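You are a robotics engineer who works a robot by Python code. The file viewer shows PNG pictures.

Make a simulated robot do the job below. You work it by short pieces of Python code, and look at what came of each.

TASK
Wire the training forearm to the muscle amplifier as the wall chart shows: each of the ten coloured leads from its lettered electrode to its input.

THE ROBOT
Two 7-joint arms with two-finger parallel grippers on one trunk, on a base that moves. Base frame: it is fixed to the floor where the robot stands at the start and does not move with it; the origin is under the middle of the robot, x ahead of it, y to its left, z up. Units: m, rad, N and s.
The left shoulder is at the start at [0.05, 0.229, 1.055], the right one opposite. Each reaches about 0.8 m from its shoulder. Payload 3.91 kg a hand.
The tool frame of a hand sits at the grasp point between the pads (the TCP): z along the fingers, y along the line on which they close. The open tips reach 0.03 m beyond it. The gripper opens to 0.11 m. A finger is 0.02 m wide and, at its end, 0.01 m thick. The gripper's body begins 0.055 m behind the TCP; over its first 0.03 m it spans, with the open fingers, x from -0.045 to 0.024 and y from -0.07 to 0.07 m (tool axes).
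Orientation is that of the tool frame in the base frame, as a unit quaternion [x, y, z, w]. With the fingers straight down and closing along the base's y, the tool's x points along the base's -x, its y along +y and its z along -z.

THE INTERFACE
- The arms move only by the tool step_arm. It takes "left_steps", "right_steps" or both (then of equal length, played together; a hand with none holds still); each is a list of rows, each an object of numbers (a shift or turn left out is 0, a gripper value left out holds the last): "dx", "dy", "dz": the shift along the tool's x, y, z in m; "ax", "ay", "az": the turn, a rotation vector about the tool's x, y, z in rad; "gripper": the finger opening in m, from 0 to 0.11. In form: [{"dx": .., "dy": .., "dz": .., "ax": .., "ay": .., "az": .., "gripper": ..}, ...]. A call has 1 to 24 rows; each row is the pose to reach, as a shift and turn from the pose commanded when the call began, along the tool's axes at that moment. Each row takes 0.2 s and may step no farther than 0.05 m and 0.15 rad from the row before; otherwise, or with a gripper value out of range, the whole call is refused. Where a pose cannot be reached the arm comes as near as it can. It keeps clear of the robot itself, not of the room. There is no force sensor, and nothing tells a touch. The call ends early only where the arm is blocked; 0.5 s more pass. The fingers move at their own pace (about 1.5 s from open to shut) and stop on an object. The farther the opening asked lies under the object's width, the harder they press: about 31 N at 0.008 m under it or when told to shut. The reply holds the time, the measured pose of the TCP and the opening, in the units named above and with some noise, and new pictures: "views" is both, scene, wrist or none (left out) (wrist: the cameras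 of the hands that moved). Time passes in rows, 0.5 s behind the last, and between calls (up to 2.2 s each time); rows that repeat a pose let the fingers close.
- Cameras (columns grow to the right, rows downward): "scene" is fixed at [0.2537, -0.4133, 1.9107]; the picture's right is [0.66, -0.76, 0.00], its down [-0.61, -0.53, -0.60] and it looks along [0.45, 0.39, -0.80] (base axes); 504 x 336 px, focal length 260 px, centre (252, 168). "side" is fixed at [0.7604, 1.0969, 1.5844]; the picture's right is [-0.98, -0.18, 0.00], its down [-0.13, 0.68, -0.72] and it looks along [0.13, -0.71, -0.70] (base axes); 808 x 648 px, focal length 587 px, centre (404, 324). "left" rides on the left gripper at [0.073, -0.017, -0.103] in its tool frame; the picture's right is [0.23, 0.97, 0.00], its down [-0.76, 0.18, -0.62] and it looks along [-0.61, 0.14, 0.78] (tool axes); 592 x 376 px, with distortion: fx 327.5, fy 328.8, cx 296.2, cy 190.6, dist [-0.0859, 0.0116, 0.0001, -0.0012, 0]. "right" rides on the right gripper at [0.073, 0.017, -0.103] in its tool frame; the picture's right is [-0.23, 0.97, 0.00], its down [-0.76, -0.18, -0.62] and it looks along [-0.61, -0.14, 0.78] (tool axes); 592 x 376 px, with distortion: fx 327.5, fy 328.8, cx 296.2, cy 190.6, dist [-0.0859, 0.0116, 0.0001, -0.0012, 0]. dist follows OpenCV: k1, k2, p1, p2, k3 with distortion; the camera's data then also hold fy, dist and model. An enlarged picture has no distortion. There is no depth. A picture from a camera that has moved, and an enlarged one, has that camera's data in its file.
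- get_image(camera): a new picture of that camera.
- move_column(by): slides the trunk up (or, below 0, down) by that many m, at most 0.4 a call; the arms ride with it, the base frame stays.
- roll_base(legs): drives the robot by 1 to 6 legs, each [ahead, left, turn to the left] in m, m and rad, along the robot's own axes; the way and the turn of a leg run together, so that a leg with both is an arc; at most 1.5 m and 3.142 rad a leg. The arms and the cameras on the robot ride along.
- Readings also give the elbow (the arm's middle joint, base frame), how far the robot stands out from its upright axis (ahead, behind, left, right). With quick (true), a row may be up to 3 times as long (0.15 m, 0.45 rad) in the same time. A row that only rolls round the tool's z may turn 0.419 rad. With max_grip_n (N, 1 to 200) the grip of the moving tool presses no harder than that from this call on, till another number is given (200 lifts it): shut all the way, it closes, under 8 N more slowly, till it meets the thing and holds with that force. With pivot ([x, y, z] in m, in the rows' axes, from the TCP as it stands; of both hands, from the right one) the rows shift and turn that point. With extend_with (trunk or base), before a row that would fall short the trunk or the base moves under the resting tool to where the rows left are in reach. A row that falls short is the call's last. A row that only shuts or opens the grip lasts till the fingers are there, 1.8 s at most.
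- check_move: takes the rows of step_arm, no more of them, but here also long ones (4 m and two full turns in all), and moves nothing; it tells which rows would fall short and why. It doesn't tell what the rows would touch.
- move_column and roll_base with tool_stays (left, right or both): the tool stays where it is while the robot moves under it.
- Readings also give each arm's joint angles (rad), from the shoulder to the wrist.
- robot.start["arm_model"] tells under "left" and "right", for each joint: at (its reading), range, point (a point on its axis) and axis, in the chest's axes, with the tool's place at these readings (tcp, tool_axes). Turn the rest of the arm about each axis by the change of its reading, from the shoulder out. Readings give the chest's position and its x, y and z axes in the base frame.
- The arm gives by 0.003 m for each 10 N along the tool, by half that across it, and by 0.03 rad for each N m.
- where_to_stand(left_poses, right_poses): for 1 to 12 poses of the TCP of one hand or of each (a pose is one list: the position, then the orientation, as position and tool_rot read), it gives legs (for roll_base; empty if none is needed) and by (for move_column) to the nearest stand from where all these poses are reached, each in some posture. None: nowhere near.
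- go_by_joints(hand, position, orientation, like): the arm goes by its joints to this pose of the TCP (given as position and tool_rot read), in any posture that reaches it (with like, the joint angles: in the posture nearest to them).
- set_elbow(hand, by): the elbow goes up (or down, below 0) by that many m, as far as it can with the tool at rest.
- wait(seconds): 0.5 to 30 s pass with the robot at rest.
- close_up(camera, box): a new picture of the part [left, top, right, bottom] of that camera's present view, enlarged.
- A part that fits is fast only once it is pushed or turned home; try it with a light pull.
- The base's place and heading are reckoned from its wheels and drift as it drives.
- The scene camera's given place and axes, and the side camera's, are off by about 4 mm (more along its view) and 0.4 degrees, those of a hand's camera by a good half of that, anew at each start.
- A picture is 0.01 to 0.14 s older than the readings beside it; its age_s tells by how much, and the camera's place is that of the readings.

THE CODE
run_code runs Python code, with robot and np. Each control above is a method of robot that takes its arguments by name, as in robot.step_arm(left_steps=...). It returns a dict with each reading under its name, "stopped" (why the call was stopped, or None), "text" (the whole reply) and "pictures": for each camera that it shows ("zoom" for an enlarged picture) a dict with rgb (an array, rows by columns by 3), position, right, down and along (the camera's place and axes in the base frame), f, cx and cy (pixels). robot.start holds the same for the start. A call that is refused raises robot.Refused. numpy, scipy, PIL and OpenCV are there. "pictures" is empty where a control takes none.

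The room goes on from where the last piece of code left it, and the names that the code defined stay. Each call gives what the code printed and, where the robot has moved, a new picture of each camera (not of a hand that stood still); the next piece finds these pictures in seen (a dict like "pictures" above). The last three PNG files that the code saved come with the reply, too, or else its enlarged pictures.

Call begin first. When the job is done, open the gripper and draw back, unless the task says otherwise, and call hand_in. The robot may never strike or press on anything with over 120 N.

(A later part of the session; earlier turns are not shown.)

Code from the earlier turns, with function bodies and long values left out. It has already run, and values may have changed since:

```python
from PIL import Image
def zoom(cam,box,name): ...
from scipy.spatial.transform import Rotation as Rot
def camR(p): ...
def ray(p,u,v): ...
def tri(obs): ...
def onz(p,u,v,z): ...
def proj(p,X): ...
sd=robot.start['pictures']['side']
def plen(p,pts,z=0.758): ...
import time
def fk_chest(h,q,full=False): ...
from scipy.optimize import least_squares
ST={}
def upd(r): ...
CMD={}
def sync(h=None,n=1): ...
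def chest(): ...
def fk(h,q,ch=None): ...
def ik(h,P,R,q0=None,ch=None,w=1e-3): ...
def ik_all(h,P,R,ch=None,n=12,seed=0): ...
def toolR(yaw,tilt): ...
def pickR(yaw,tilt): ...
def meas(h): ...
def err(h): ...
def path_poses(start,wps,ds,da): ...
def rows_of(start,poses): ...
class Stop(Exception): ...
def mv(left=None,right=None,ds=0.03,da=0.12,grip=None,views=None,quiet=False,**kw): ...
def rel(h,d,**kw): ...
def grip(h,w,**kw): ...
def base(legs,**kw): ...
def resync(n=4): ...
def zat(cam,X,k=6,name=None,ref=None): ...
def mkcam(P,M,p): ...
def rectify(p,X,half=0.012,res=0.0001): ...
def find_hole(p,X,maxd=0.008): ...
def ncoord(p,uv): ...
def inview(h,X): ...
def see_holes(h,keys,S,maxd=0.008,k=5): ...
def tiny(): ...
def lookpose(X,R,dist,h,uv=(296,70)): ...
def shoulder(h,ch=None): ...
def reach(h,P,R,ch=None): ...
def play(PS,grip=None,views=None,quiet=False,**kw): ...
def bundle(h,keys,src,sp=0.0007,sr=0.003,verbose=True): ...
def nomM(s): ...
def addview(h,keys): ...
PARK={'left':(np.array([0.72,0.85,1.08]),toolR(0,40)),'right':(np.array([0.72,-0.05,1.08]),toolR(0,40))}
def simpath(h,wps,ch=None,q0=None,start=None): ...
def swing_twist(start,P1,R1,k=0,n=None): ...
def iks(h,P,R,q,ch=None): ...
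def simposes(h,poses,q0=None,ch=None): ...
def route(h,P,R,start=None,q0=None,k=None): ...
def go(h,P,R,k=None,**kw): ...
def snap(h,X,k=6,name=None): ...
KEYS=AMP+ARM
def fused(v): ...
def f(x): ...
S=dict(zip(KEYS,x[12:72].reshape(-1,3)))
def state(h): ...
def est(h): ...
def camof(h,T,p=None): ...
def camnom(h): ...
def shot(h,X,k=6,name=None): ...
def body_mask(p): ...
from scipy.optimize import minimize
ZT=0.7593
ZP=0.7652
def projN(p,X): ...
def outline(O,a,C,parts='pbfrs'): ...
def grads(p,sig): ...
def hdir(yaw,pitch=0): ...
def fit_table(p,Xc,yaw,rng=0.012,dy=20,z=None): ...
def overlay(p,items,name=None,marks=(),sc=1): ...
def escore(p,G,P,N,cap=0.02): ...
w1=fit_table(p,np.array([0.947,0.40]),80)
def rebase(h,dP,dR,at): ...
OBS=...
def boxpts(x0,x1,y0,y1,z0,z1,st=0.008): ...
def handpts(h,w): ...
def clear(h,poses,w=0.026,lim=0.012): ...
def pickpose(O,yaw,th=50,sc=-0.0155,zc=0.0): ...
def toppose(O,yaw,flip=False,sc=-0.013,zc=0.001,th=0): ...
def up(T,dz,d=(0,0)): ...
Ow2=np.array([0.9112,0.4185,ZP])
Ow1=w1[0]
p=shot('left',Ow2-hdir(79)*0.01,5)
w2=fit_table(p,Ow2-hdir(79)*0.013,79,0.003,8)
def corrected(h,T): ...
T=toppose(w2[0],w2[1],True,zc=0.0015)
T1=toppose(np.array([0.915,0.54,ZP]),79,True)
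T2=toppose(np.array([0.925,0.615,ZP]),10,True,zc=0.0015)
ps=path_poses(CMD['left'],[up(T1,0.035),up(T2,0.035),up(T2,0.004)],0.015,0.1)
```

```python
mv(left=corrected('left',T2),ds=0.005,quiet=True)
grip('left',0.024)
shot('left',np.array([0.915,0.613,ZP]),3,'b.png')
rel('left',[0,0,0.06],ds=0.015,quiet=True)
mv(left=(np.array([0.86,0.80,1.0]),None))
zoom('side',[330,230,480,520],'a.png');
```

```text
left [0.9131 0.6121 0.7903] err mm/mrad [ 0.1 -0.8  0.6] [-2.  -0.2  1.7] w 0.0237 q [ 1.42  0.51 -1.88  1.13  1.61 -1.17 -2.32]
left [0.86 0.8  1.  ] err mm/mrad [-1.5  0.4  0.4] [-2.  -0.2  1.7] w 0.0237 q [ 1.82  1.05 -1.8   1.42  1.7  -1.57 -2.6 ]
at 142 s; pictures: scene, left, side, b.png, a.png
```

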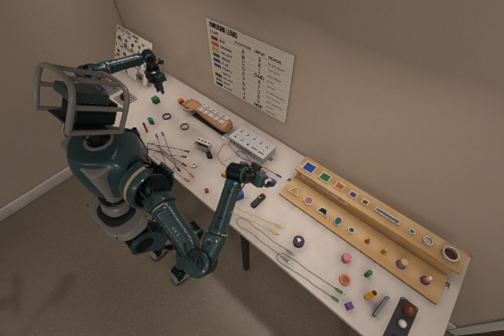

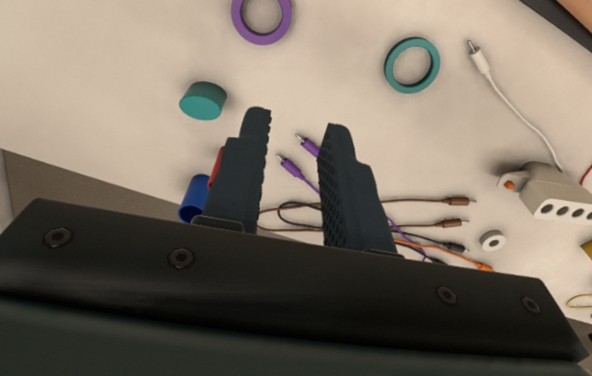

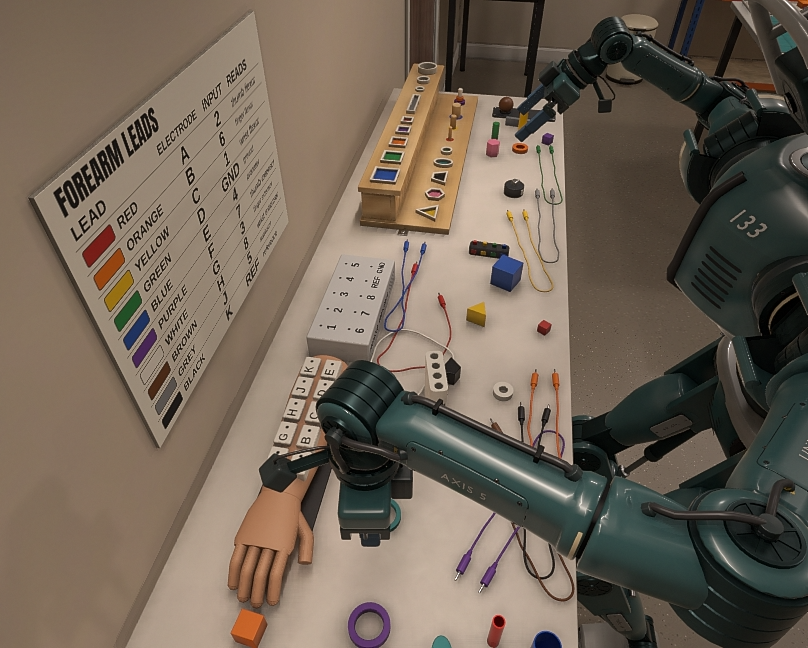

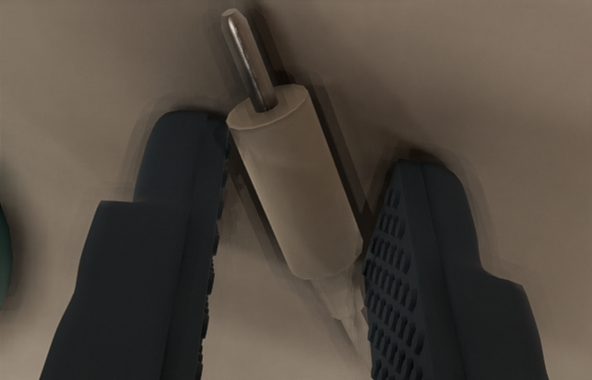

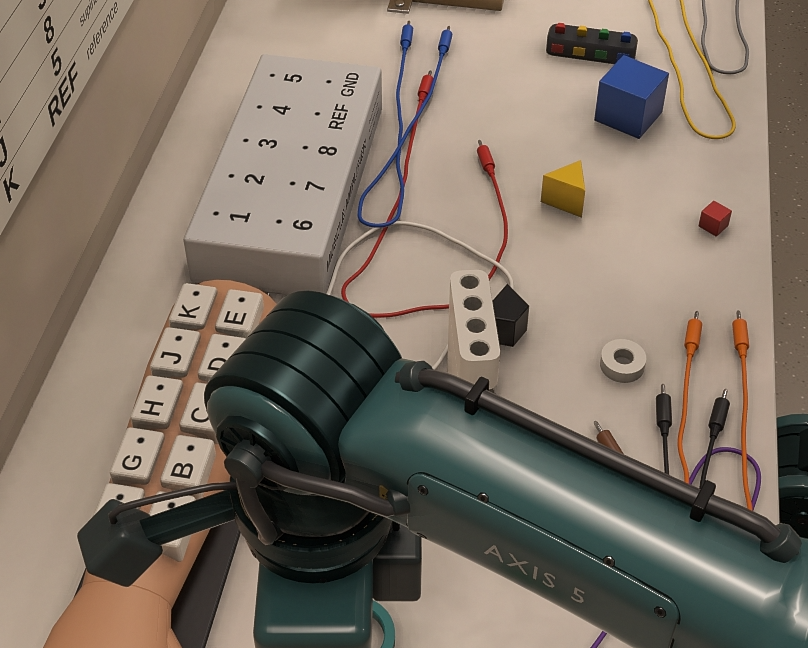

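```python
go('left',np.array([0.72,0.85,1.08]),pickR(0,45))
go('right',[0.8,0.25,1.05],toolR(0,10),quiet=True)
go('right',*lookpose(np.array([0.87,0.40,ZP]),toolR(0,-5),0.38,'right',(296,100)));upd(robot.wait(seconds=0.5))
p=shot('right',[0.87,0.38,ZP],2,'a.png');
Image.fromarray(p['rgb']).resize((1184,752),Image.BICUBIC).save('a.png')
zoom('side',[330,230,480,520],'b.png');
```

```text
left [0.72 0.85 1.08] err mm/mrad [-1.6 -0.1  0.7] [-1.8 -2.3 -0.8] w 0.0237 q [ 2.03  1.96 -1.63  2.27  1.42 -1.21 -2.8 ]
right [0.8177 0.4161 1.0177] err mm/mrad [ 0.2  0.4 -0.1] [0.1 2.8 2. ] w 0.1102 q [ 1.9   0.12 -1.84  1.34  2.02 -1.48  1.13]
at 149 s; pictures: scene, right, left, side, a.png, b.png
```

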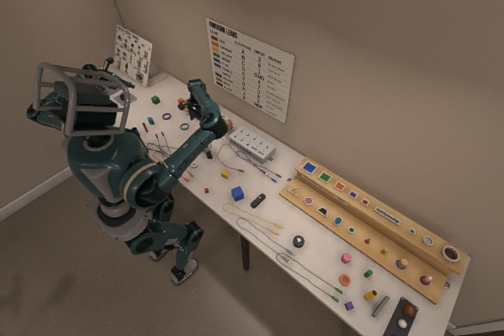

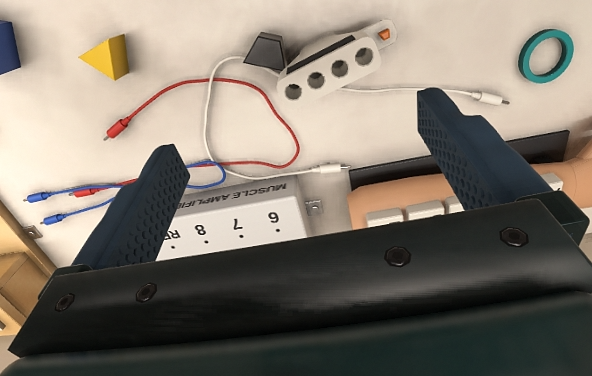

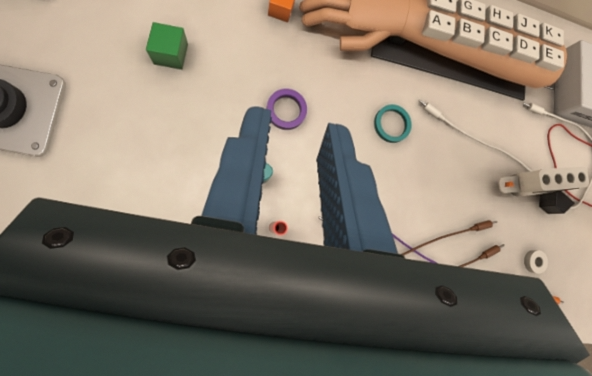

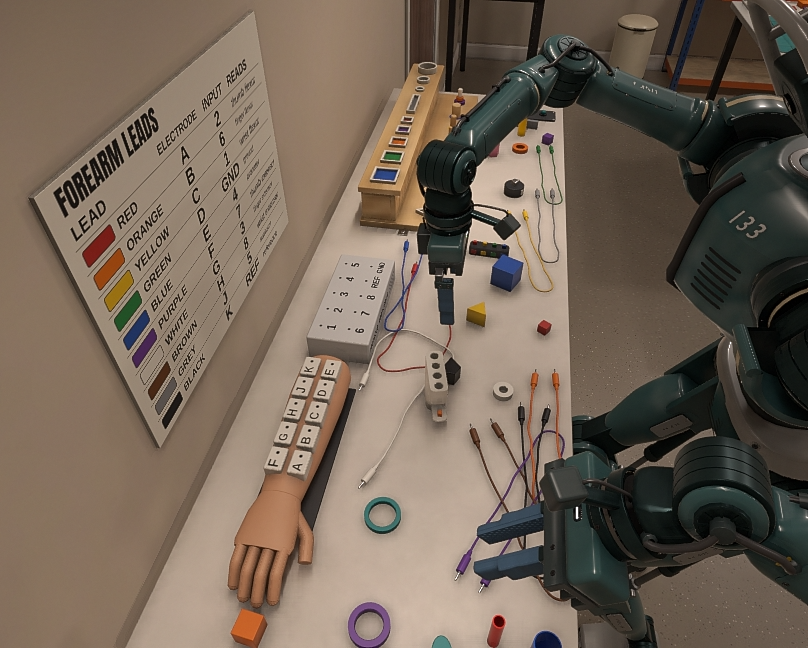

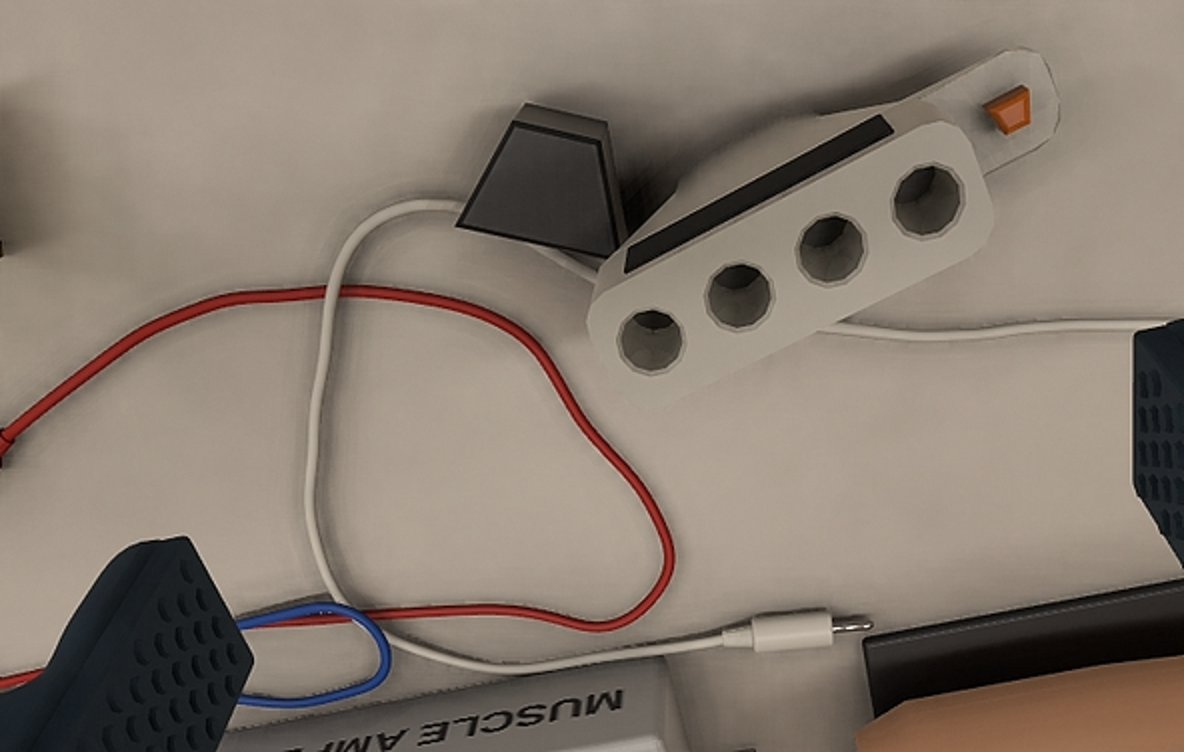

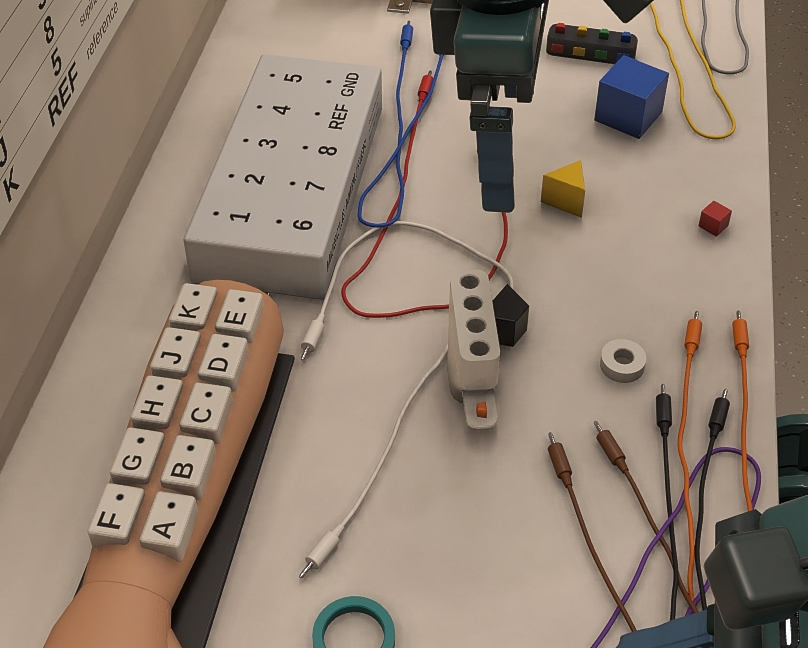

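```python
go('right',np.array([0.75,0.05,1.05]),toolR(0,40),quiet=True)
X=onz(sd,370,475,ZP);print(X)
go('left',*up(pickpose(X+hdir(50)*0.013,20),0.13),grip={'left':0.034});upd(robot.wait(seconds=0.5))
p=shot('left',X,4);w2=fit_table(p,X,55,0.015,20);print(w2);overlay(p,[(w2[0],hdir(w2[1]))],'a.png')
for y in(0,10,20,30,40,55):print(y,clear('left',[pickpose(w2[0]-hdir(w2[1])*.0155+hdir(y)*.0155,y)],0.034))
```

```text
[0.906  0.6142 0.7652]
left [0.8842 0.6132 0.9162] err mm/mrad [-0.8 -0.9  0.4] [-0.9 -2.1  0.8] w 0.0334 q [ 1.61  0.74 -1.97  1.99  0.55 -1.38 -1.26]
(array([0.9169, 0.6284, 0.7652]), np.float64(67.07757331694486), np.float64(0.6909226774893109))
0 {('tip', 'ring'): 8.9, ('fing', 'ring'): 6.0}
10 {('tip', 'ring'): 10.0, ('fing', 'ring'): 9.4}
20 {('tip', 'ring'): 9.8, ('body', 'lever'): 6.1}
30 {('tip', 'ring'): 8.7, ('body', 'white'): 2.6, ('body', 'lever'): 6.6, ('wrist', 'white'): 1.6}
40 {('tip', 'ring'): 8.0, ('body', 'white'): -8.0, ('body', 'lever'): 8.5, ('wrist', 'white'): -6.5}
55 {('tip', 'ring'): 10.5, ('body', 'white'): -4.2, ('body', 'lever'): 8.7, ('wrist', 'white'): -6.5}
at 155 s; pictures: scene, right, left, side, a.png
```

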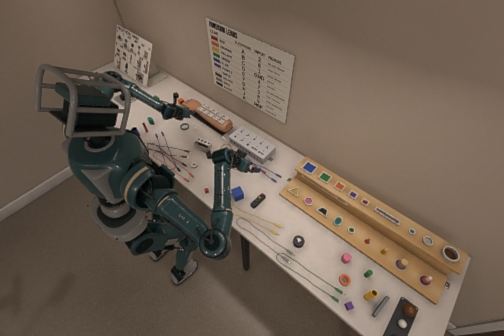

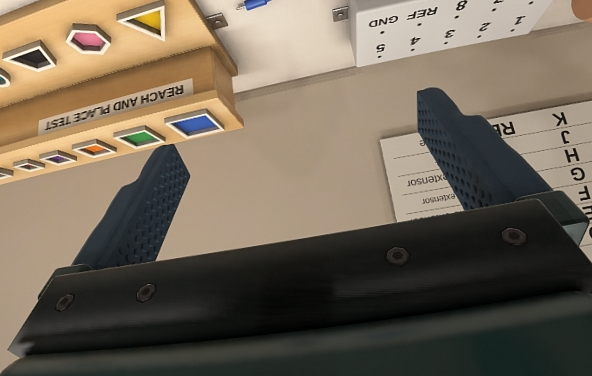

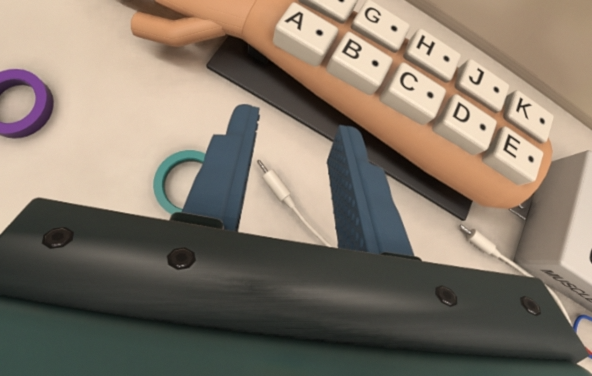

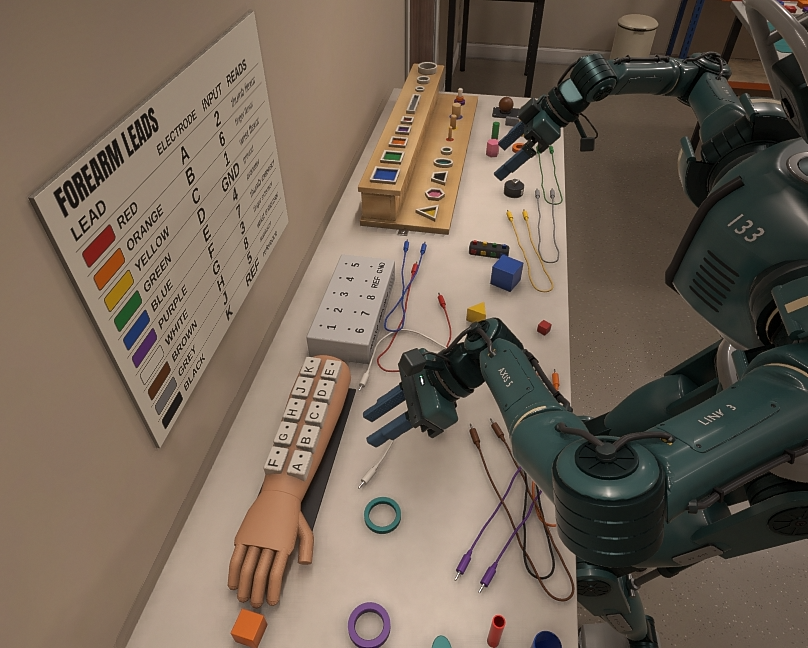

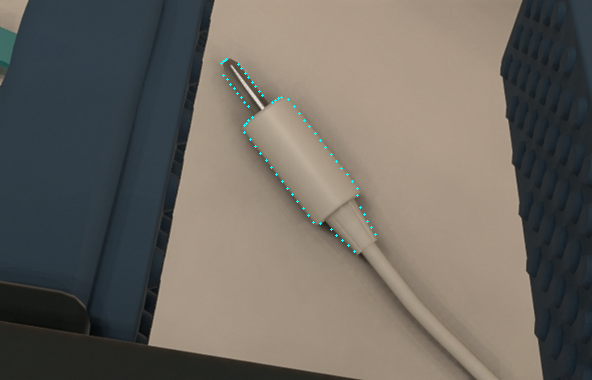

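```python
def grab_top(h,O,yaw,w=0.026,zc=0.0012,th=0,sc=-0.013):
    T=toppose(O,yaw,True,zc=zc,th=th,sc=sc)
    mv(**{h:up(T,0.02)},ds=0.02,grip={h:w},quiet=True)
    mv(**{h:corrected(h,T)},ds=0.007,quiet=True)
    grip(h,0.0,quiet=True);print('grabbed',ST[h+'_width'],((est(h)[0]-T[0])*1000).round(1))
    P,R=est(h);return R.T@(O-P),R.T@hdir(yaw)
def sideshot(box=(250,200,560,520),size=None):
    p=robot.close_up(camera='side',box=list(box))['pictures']['zoom'];im=Image.fromarray(p['rgb'])
    return im.resize(size,Image.LANCZOS) if size else im
def strip(ims,name,cols=None):
    cols=cols or len(ims);w=max(i.width for i in ims);h=max(i.height for i in ims);o=Image.new('RGB',(w*cols,h*((len(ims)+cols-1)//cols)))
    for k,i in enumerate(ims):o.paste(i,(w*(k%cols),h*(k//cols)))
    o.save(name)
T=toppose(w2[0],w2[1],True);print(clear('left',[T]))
go('left',*up(T,0.08),grip={'left':0.026})
G=grab_top('left',w2[0],w2[1]);print(G)
def tipT(X,R): return np.array(X,float)-R@[0,0,0.025],R
ims=[]
for X,R in[([0.905,0.59,0.83],pickR(65,5)),([0.90,0.52,0.92],pickR(55,25)),([0.90,0.42,1.02],pickR(35,50))]:
    go('left',*tipT(X,R),quiet=True);ims.append(sideshot(size=(485,389)))
strip(ims,'a.png')
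```

```text
{('rail', 'arm'): -3.7, ('body', 'arm'): 5.4}
left [0.9118 0.6164 0.8703] err mm/mrad [-0.4 -0.6 -0.1] [4.4 0.5 1.4] w 0.0258 q [ 1.46  0.6  -1.65  1.26  1.52 -1.41 -1.29]
grabbed 0.0107 [0.3 0.2 0.7]
(array([ 0.0126, -0.0002,  0.0261]), array([1.    , 0.0013, 0.003 ]))
at 165 s; pictures: scene, left, side, a.png
```

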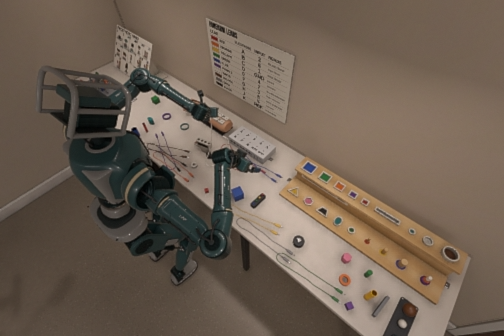

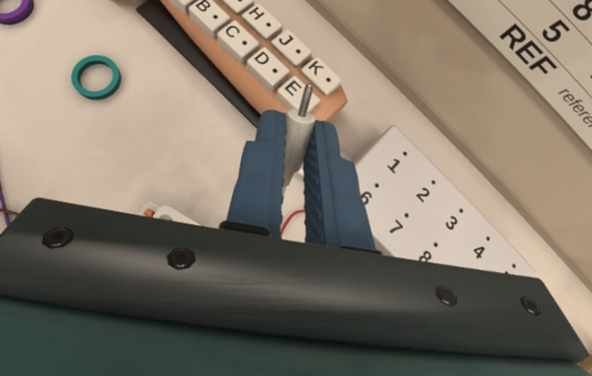

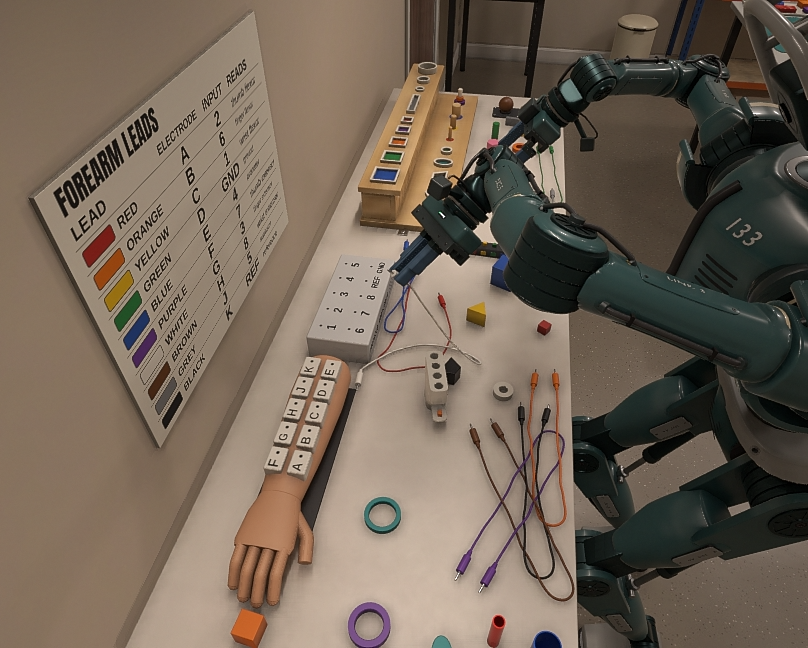

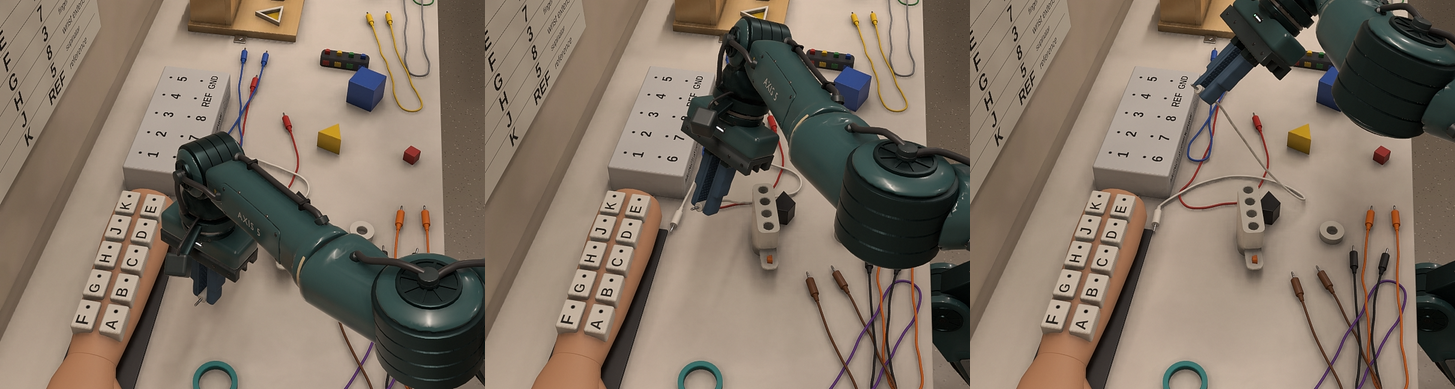

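```python
ims=[]
for X,R in[([0.90,0.42,1.14],pickR(20,65)),([0.90,0.42,1.28],pickR(5,80)),([0.88,0.42,1.42],pickR(0,90)),([0.86,0.42,1.52],pickR(0,90))]:
    go('left',*tipT(X,R),quiet=True);ims.append(sideshot((200,0,620,450),size=(404,324)))
strip(ims,'a.png')
```

```text
at 171 s; pictures: scene, left, side, a.png
```

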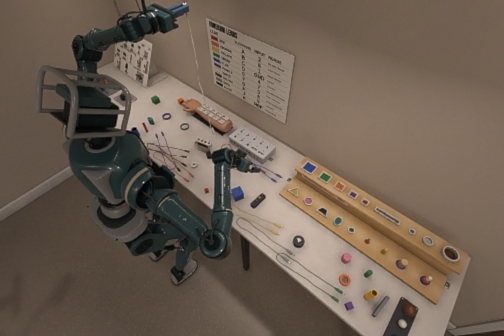

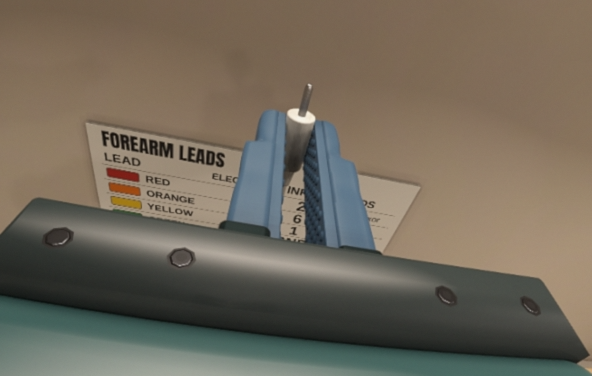

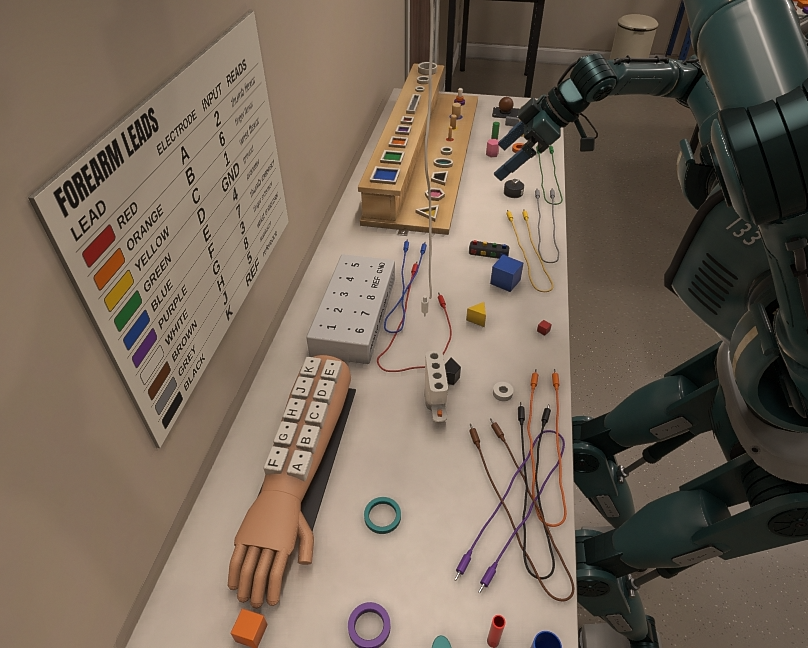

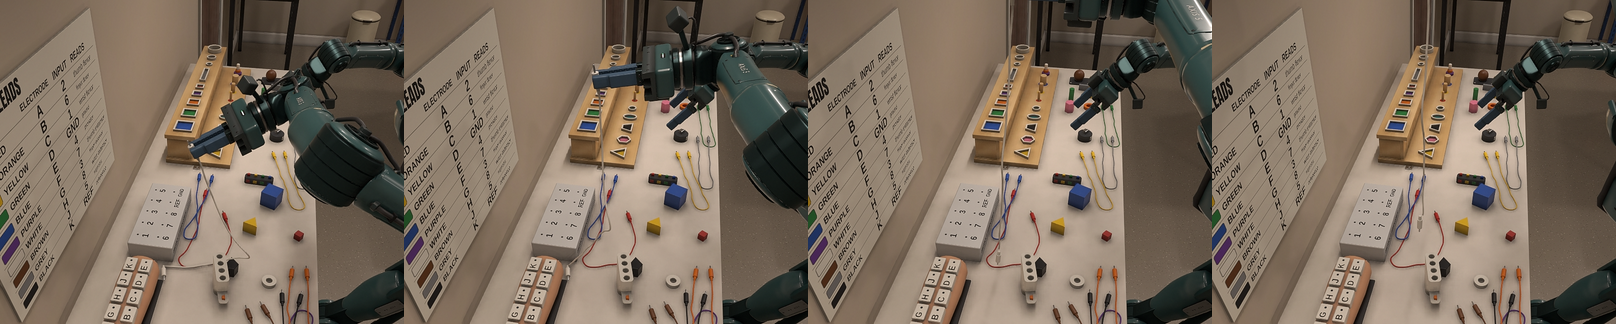

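```python
def calib_fixed(cam,k=6):
    ref=robot.start['pictures'][cam];obs={}
    for key in KEYS:
        p=zat(cam,S[key],k);uv=find_hole(p,S[key],0.014)
        if uv is not None:obs[key]=ncoord(p,uv)
    M0=camR(ref);C0=ref['position'];X=np.array([S[k] for k in obs]);n=np.array(list(obs.values()))
    def f(x):
        c=(X-C0-x[:3])@(M0@Rot.from_rotvec(x[3:]).as_matrix());return np.r_[((c[:,:2]/c[:,2:]-n)/0.0001).ravel(),x[:3]/0.008,x[3:]/0.012]
    s=least_squares(f,np.zeros(6),loss='soft_l1',x_scale=0.001);print(cam,len(obs),(s.x*1000).round(1),np.sqrt(np.mean(s.fun[:-6]**2)))
    return C0+s.x[:3],M0@Rot.from_rotvec(s.x[3:]).as_matrix()
FIX={'side':calib_fixed('side')}
def fixcam(cam,p=None):
    p=dict(p or robot.start['pictures'][cam]);p['cx']-=.5;p['cy']-=.5;return mkcam(*FIX[cam],p)
def fshot(cam,X,k=6,name=None): return fixcam(cam,zat(cam,np.array(X,float),k,name,ref=fixcam(cam)))
PHI=40
def airpose(O,a,yaw,phi=PHI,xe=0.002,gap=0.003):
    "tool pose that holds the plug (front face O, pin direction a), coming along heading yaw"
    f=hdir(yaw);f=f-a*(f@a);f/=np.linalg.norm(f);ph=np.radians(phi)
    z=a*np.cos(ph)+f*np.sin(ph);x=a*np.sin(ph)-f*np.cos(ph);R=np.array([x,np.cross(z,x),z]).T
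    Q=O-a*(gap+(0.01-xe)*np.sin(ph));return Q-R@[xe,0,0.03],R
DOWN=np.array([0,0,-1.])
Og=np.array([0.862,0.42,0.905])
T=airpose(Og,DOWN,25);T=(T[0]-hdir(25)*0.05+[0,0,0.015],T[1]);print(clear('right',[T],0.04),T[0])
go('right',*T,grip={'right':0.05});upd(robot.wait(seconds=3))
ps=fshot('side',Og+[0,0,0.01],6,'a.png');pr=shot('right',Og+[0,0,0.01],2.5,'b.png')
```

```text
side 20 [ 3.2  2.9  6.5 -0.   1.3  6.9] 0.9513693789394422
{} [0.8006 0.3914 0.9524]
right [0.8006 0.3914 0.9524] err mm/mrad [0.  0.6 0.9] [ 0.3 -0.4 -0.6] w 0.0504 q [ 1.83  0.43 -1.96  2.1   0.88 -1.04  1.51]
at 184 s; pictures: scene, right, left, side, a.png, b.png
```

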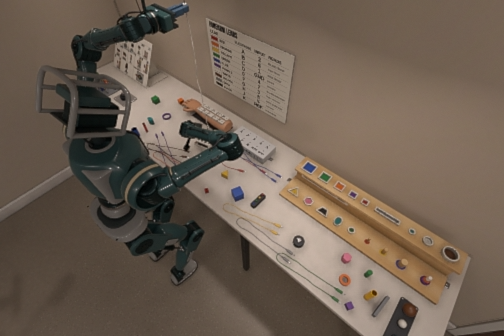

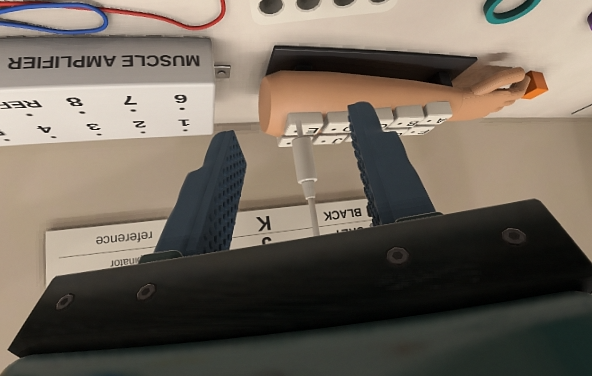

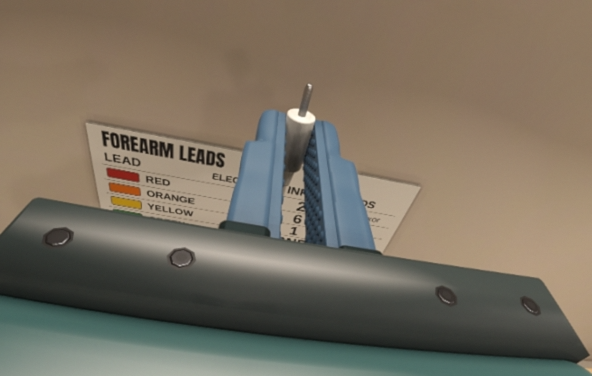

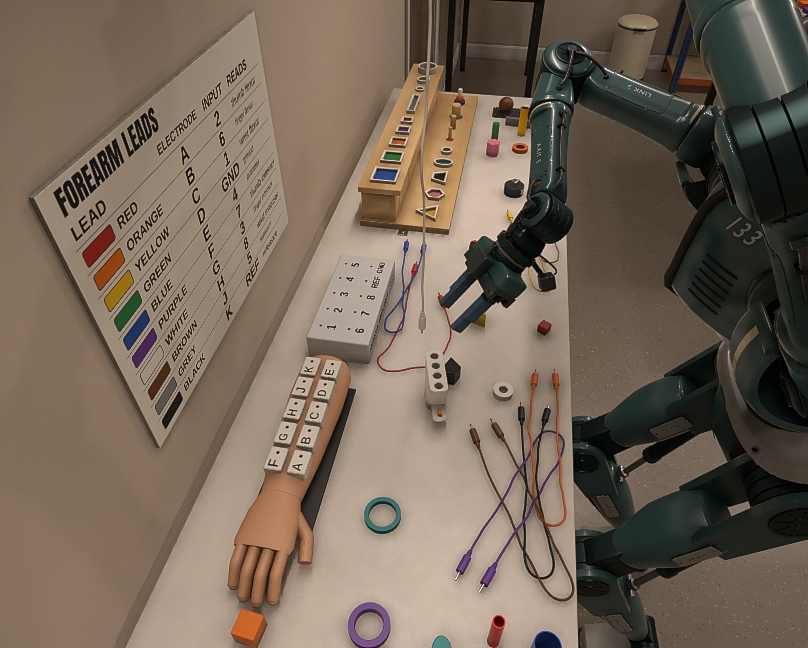

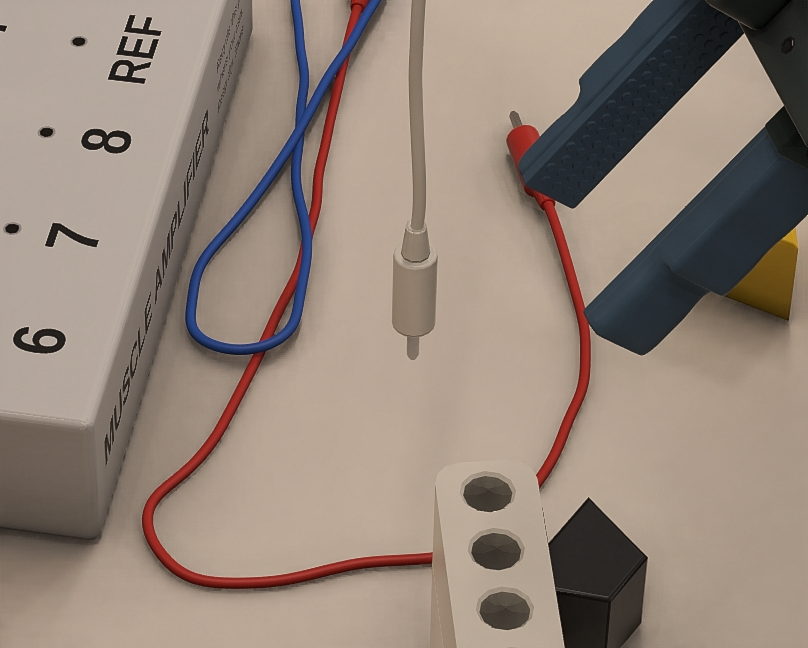

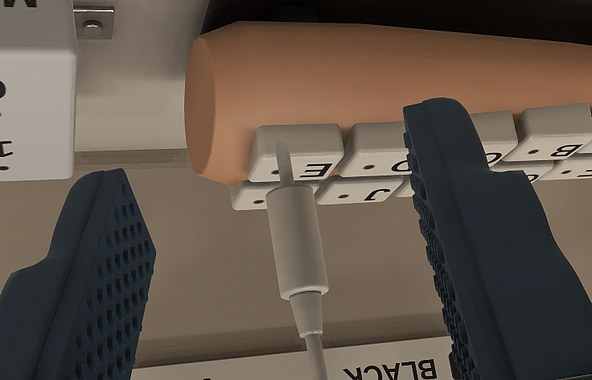

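```python
def perp(a):
    u=np.cross(a,[0,1,0]) if abs(a[1])<0.9 else np.cross(a,[1,0,0]);u/=np.linalg.norm(u);return u,np.cross(a,u)
def refine(ps,O,a,parts=None,sigs=(2.0,1.2),prior=None):
    u,v=perp(a);x=np.zeros(5);parts=parts or ['pbfrs']*len(ps);C=O-a*0.008
    def dec(x):
        b=a+u*x[3]/30+v*x[4]/30;b/=np.linalg.norm(b);return C+x[:3]/1000+b*0.008,b
    for sig in sigs:
        Gs=[grads(p,sig) for p in ps]
        def f(x):
            Oo,b=dec(x);return -np.mean([escore(p,G,*outline(Oo,b,p['position'],pt)) for p,G,pt in zip(ps,Gs,parts)])+(prior(Oo,b) if prior else 0)
        s=minimize(f,x,method='Nelder-Mead',options=dict(initial_simplex=np.r_[[x],x+np.eye(5)*0.25*sig],xatol=0.02,fatol=1e-4,maxfev=500));x=s.x
    return(*dec(x),-s.fun)
def search2d(p,O,a,rng,tl,parts='pbfrs',sig=3.0,top=4):
    "search across the view; returns candidates (score, body centre, axis)"
    G=grads(p,sig);v=O-p['position'];dist=np.linalg.norm(v);v/=dist;e1=np.cross(a,v);e1/=np.linalg.norm(e1);e2=np.cross(v,e1)
    st=max(0.0005,1.2*sig*dist/p['f']);g=np.arange(-rng,rng+1e-9,st);I,J=np.meshgrid(g,g);off=I.reshape(-1,1)*e1+J.reshape(-1,1)*e2;out=[]
    for t in np.radians(np.arange(-tl,tl+.1,4)):
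        b=a*np.cos(t)+e1*np.sin(t);C=O-a*0.013;P,N=outline(C+b*0.013,b,p['position'],parts)
        sc_=np.concatenate([escore(p,G,P[None]+off[i:i+20000,None],N[None]) for i in range(0,len(off),20000)]);i=sc_.argmax();out.append((sc_[i],C+off[i],b))
    return sorted(out,key=lambda o:-o[0])[:top]
def fit_air(ps,O,a=DOWN,rng=0.02,tl=16):
    for it in range(2):
        cs=[search2d(p,O,a,rng if it==0 else 0.004,tl if it==0 else 8)[0] for p in ps]
        C,e=tri([(p,*projN(p,c[1])) for p,c in zip(ps,cs)])
        ns=[np.cross(c[2],c[1]-p['position']) for p,c in zip(ps,cs)];ns=[n/np.linalg.norm(n) for n in ns]
        A=sum(np.outer(n,n) for n in ns)+0.02*(np.eye(3)-np.outer(a,a));b=np.linalg.eigh(A)[1][:,0];a=b*np.sign(b@a);O=C+a*0.013
    O,a,s_=refine(ps,O,a);return O,a,s_,max(e)
def crop_overlay(p,O,a,parts='pbfrs',half=0.03,size=300,marks=()):
    im=overlay(p,[(O,a,parts)],marks=marks);c=projN(p,O-a*0.008);r=half*p['f']/((O-p['position'])@camR(p)[:,2])
    im=im.crop([int(c[0]-r),int(c[1]-r),int(c[0]+r),int(c[1]+r)]).resize((size,size),Image.LANCZOS)
    return im.rotate(180) if 'h' in p else im
def look_air(h,O,a=DOWN,rng=0.02,tl=16,k=3):
    ps=[fshot('side',O-a*0.01,6),shot(h,O-a*0.01,k)];O,a,s_,e=fit_air(ps,O,a,rng,tl)
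    print('air',O.round(4),a.round(3),'score',round(s_,2),'gap',e);return O,a,[crop_overlay(p,O,a) for p in ps]
t=time.time();Oa,aa,i1=look_air('right',Og);print(time.time()-t)
upd(robot.wait(seconds=0.6));Oa,aa,i2=look_air('right',Oa,aa,0.006,4)
strip(i1+i2,'a.png')
```

```text
air [0.8604 0.4181 0.9149] [ 0.003  0.004 -1.   ] score 0.7 gap 0.0008
3.2516863346099854
air [0.8605 0.4182 0.9146] [ 0.004  0.007 -1.   ] score 0.7 gap 0.0
at 185 s; pictures: scene, side, a.png
```

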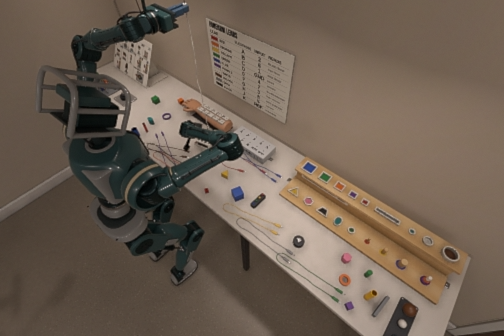

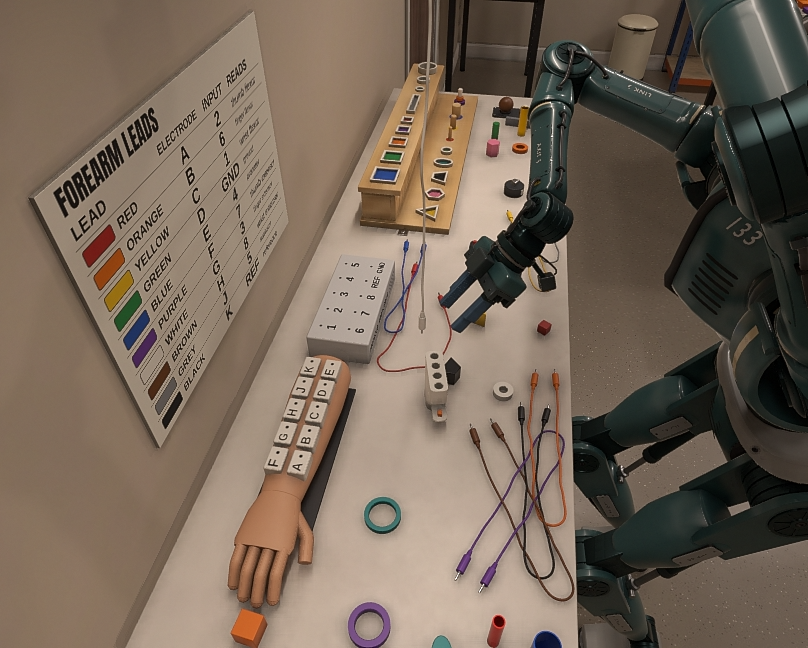

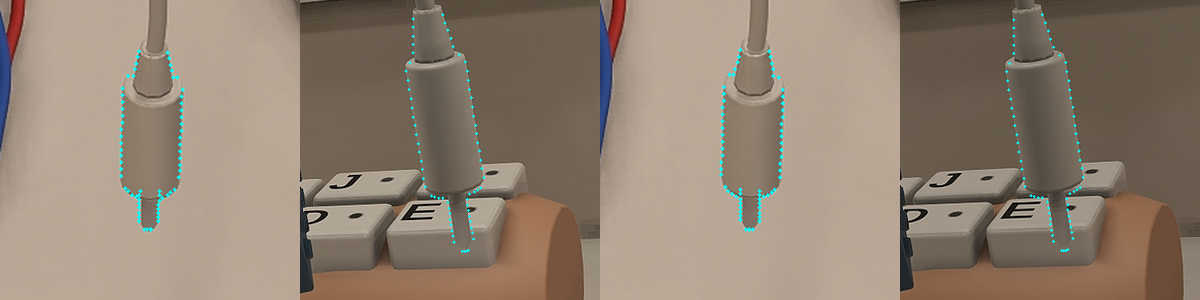

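```python
import inspect
def outline(O,a,C,parts='pbfrs'):
    v=O-C;v/=np.linalg.norm(v);n=np.cross(a,v);n/=np.linalg.norm(n);m=np.cross(n,a)
    P=[];N=[];av=a@v;hid=max(0.0015,0.006*av/max(0.2,np.sqrt(1-av*av))+0.001)
    def side(ss,rs):
        for s_,r_ in zip(ss,rs):
            for g in(1,-1):P.append(O+a*s_+g*r_*n);N.append(g*n)
    def rim(s_,r_,sg):
        far=1 if av*sg<0 else -1
        for t in np.linspace(-1.1,1.1,12):
            if abs(np.sin(t))*r_<(0.0022 if sg>0 else 0.0044) and not(sg>0 and far<0):continue
            P.append(O+a*s_+r_*(np.sin(t)*n+np.cos(t)*m*far));N.append(a*sg)
    if 'p' in parts:
        side(np.linspace(min(hid,0.008),0.0118,8),[0.00172]*8)
        for t in np.linspace(-0.0006,0.0006,4):P.append(O+a*0.0139+n*t+m*(-0.0008 if av>0 else 0.0008));N.append(a)
    if 'b' in parts:side(np.linspace(-0.025,-0.001,14),[0.00585]*14)
    if 'B' in parts:side(np.linspace(-0.006,-0.001,6),[0.00585]*6)
    if 'f' in parts:rim(0,0.0055,1)
    if 'r' in parts:rim(-0.026,0.0055,-1)
    if 's' in parts:side(np.linspace(-0.0285,-0.035,5),np.linspace(0.0039,0.00285,5))
    return np.array(P),np.array(N)
HOLD={}
def held(h):
    P,R=est(h);o,a=HOLD[h];return P+R@o,R@a
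def grab_air(h,O,a,yaw,phi=PHI):
    T=airpose(O,a,yaw,phi);print('clear',clear(h,[T],0.03))
    mv(**{h:corrected(h,(T[0]-hdir(yaw)*0.03,T[1]))},ds=0.02,grip={h:0.032},quiet=True)
    mv(**{h:corrected(h,T)},ds=0.008,quiet=True)
    P,R=est(h);o=R.T@(O-P);b=R.T@a;print('before closing',(o*1000).round(1),b.round(3));o[1]=0;b[1]=0;HOLD[h]=(o,b/np.linalg.norm(b))
    grip(h,0.0,quiet=True);print('width',ST[h+'_width'])
grab_air('right',Oa,aa,25)
O,a=held('right');ps=[fshot('side',O,6),shot('right',O+a*0.003,5)]
strip([crop_overlay(p,O,a,'pf',0.02,450) for p in ps],'a.png')
```

```text
clear {}
before closing [ 7.2 -0.8 37.1] [0.639 0.003 0.769]
width 0.0106
at 189 s; pictures: scene, right, side, a.png
```

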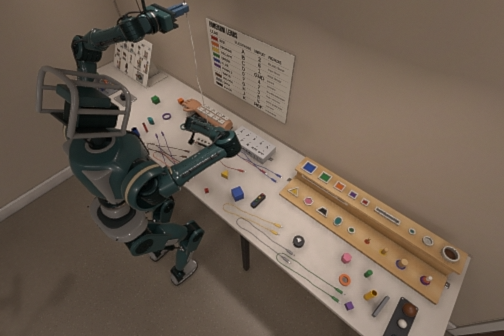

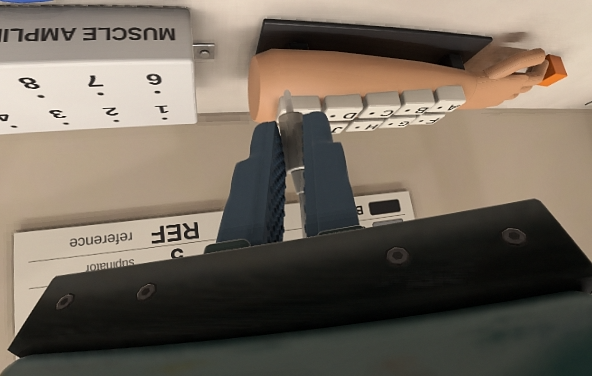

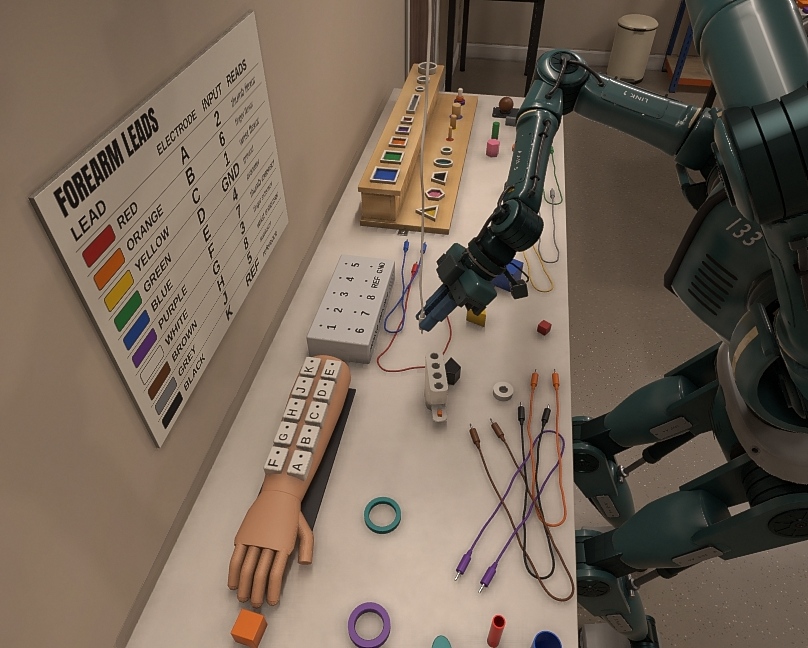

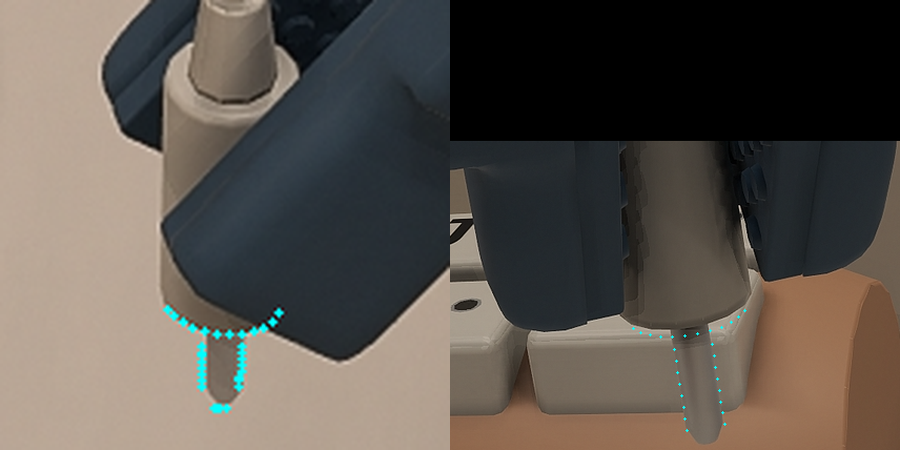

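```python
HOLD['left']=G
def Rx(a):return Rot.from_euler('x',a,degrees=True).as_matrix()
def Rz(a):return Rot.from_euler('z',a,degrees=True).as_matrix()
def pose_for(h,O,R): return np.array(O,float)-R@HOLD[h][0],R
def plugR(h,a,f):
    "tool orientation that gives the held plug direction a, with the fingers leaning toward f"
    b=HOLD[h][1];zt=np.array([0,0,1.]);u=zt-b*(zt@b);u/=np.linalg.norm(u);f=np.array(f,float);f=f-a*(f@a);f/=np.linalg.norm(f)
    return np.array([a,f,np.cross(a,f)]).T@np.array([b,u,np.cross(b,u)])
def swap_paths(top,bot,C,half=0.293,n=32,zend=0.0):
    sg=-1 if top=='left' else 1;PS={top:[],bot:[]}
    for i in range(n+1):
        Q=Rx(sg*180*i/n);a=Q@np.array([0,0,1.]);c=np.array(C,float)+[0,0,zend*i/n]
        PS[top].append(pose_for(top,c+a*half,plugR(top,a,[1,0,0])));PS[bot].append(pose_for(bot,c-a*half,plugR(bot,-a,[1,0,0])))
    return PS
print(held('left'),held('right'))
PS=swap_paths('left','right',[0.87,0.42,1.235])
for h in PS:print(h,simposes(h,path_poses(CMD[h],[PS[h][0]],0.03,0.1)+PS[h]),clear(h,PS[h],0.012),max(reach(h,*p) for p in PS[h]),min(reach(h,*p) for p in PS[h]))
mv(left=PS['left'][0],right=PS['right'][0],ds=0.01,da=0.08)
play({h:PS[h][1:17] for h in PS})
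```

```text
(array([0.861 , 0.4214, 1.5331]), array([ 0.0027, -0.0037,  1.    ])) (array([0.8602, 0.4188, 0.9147]), array([ 0.0127,  0.0097, -0.9999]))
left (array([ 0.7963,  0.3533, -1.4129,  1.9516, -0.7105, -1.4993,  1.4447]), np.float64(0.10776146854665525), np.float64(0.0001224620552769547)) {} 0.5011953304068169 0.2569381817355904
right (array([ 2.2568,  0.1802, -1.7125,  1.5411, -0.2193, -1.3891, -1.383 ]), np.float64(0.0), np.float64(0.001958902668908756)) {} 0.4656071233488197 0.3657472785631254
left [0.844  0.4198 1.5153] err mm/mrad [-1.5 -0.6 -1.1] [-1.6 -1.2 -2.8] w 0.0107 q [ 2.55  0.23 -1.57  1.35  1.02 -1.33 -1.95]
right [0.8519 0.42   0.9751] err mm/mrad [-0.6  1.3 -0.2] [ 0.7  1.7 -1.9] w 0.0106 q [ 1.83  0.18 -1.89  1.78  1.06 -1.31  1.74]
left [0.844  0.7003 1.2352] err mm/mrad [-1.1  0.5 -0.9] [3.3 4.  2.9] w 0.0107 q [ 1.87  1.39 -1.49  2.33  0.45 -1.01 -0.27]
right [0.8519 0.1601 1.235 ] err mm/mrad [ 0.4  0.9 -0.1] [-1.3 -0.5 -3.7] w 0.0106 q [ 2.55  0.3  -2.38  1.97  1.02 -1.83  0.57]
at 194 s; pictures: scene, right, left, side
```

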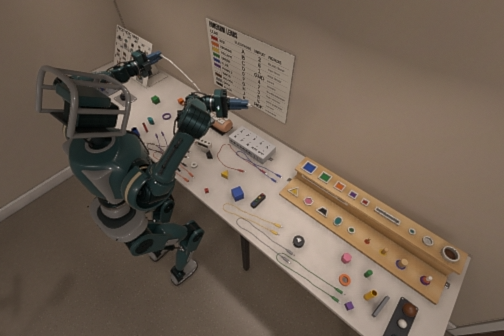

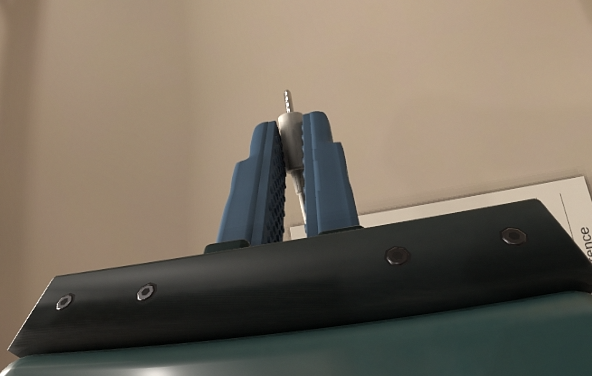

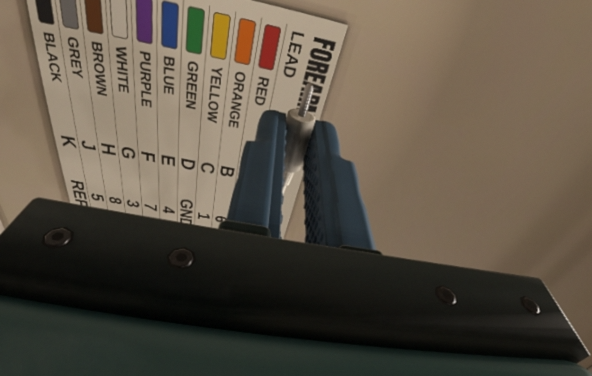

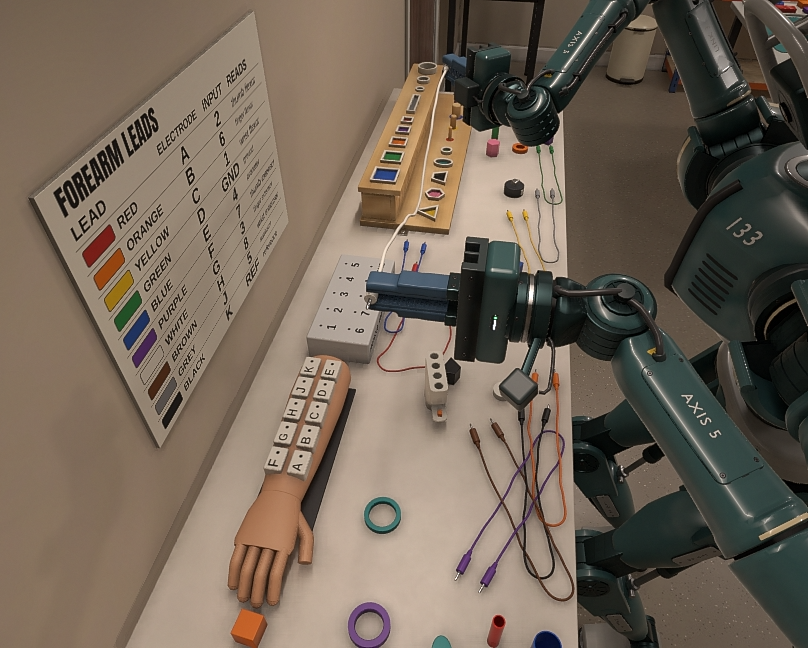

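```python
def chk(PS):
    r=robot.check_move(**{h+'_steps':rows_of(CMD[h],PS[h][:24]) for h in PS});return r['text']
rest={h:PS[h][17:] for h in PS};print(chk(rest))
play(rest)
```

```text
every row is in reach
left [0.844  0.4202 0.9547] err mm/mrad [-0.7 -0.2  1.4] [-0.2  2.6 -1.4] w 0.0107 q [ 0.98  0.36 -1.6   1.96 -0.59 -1.61  1.58]
right [0.8519 0.42   1.4949] err mm/mrad [-1.  -0.8 -1. ] [-0.7 -3.6 -1.9] w 0.0107 q [ 2.57  0.07 -2.11  1.54  0.07 -1.42 -1.04]
at 198 s; pictures: scene, right, left, side
```

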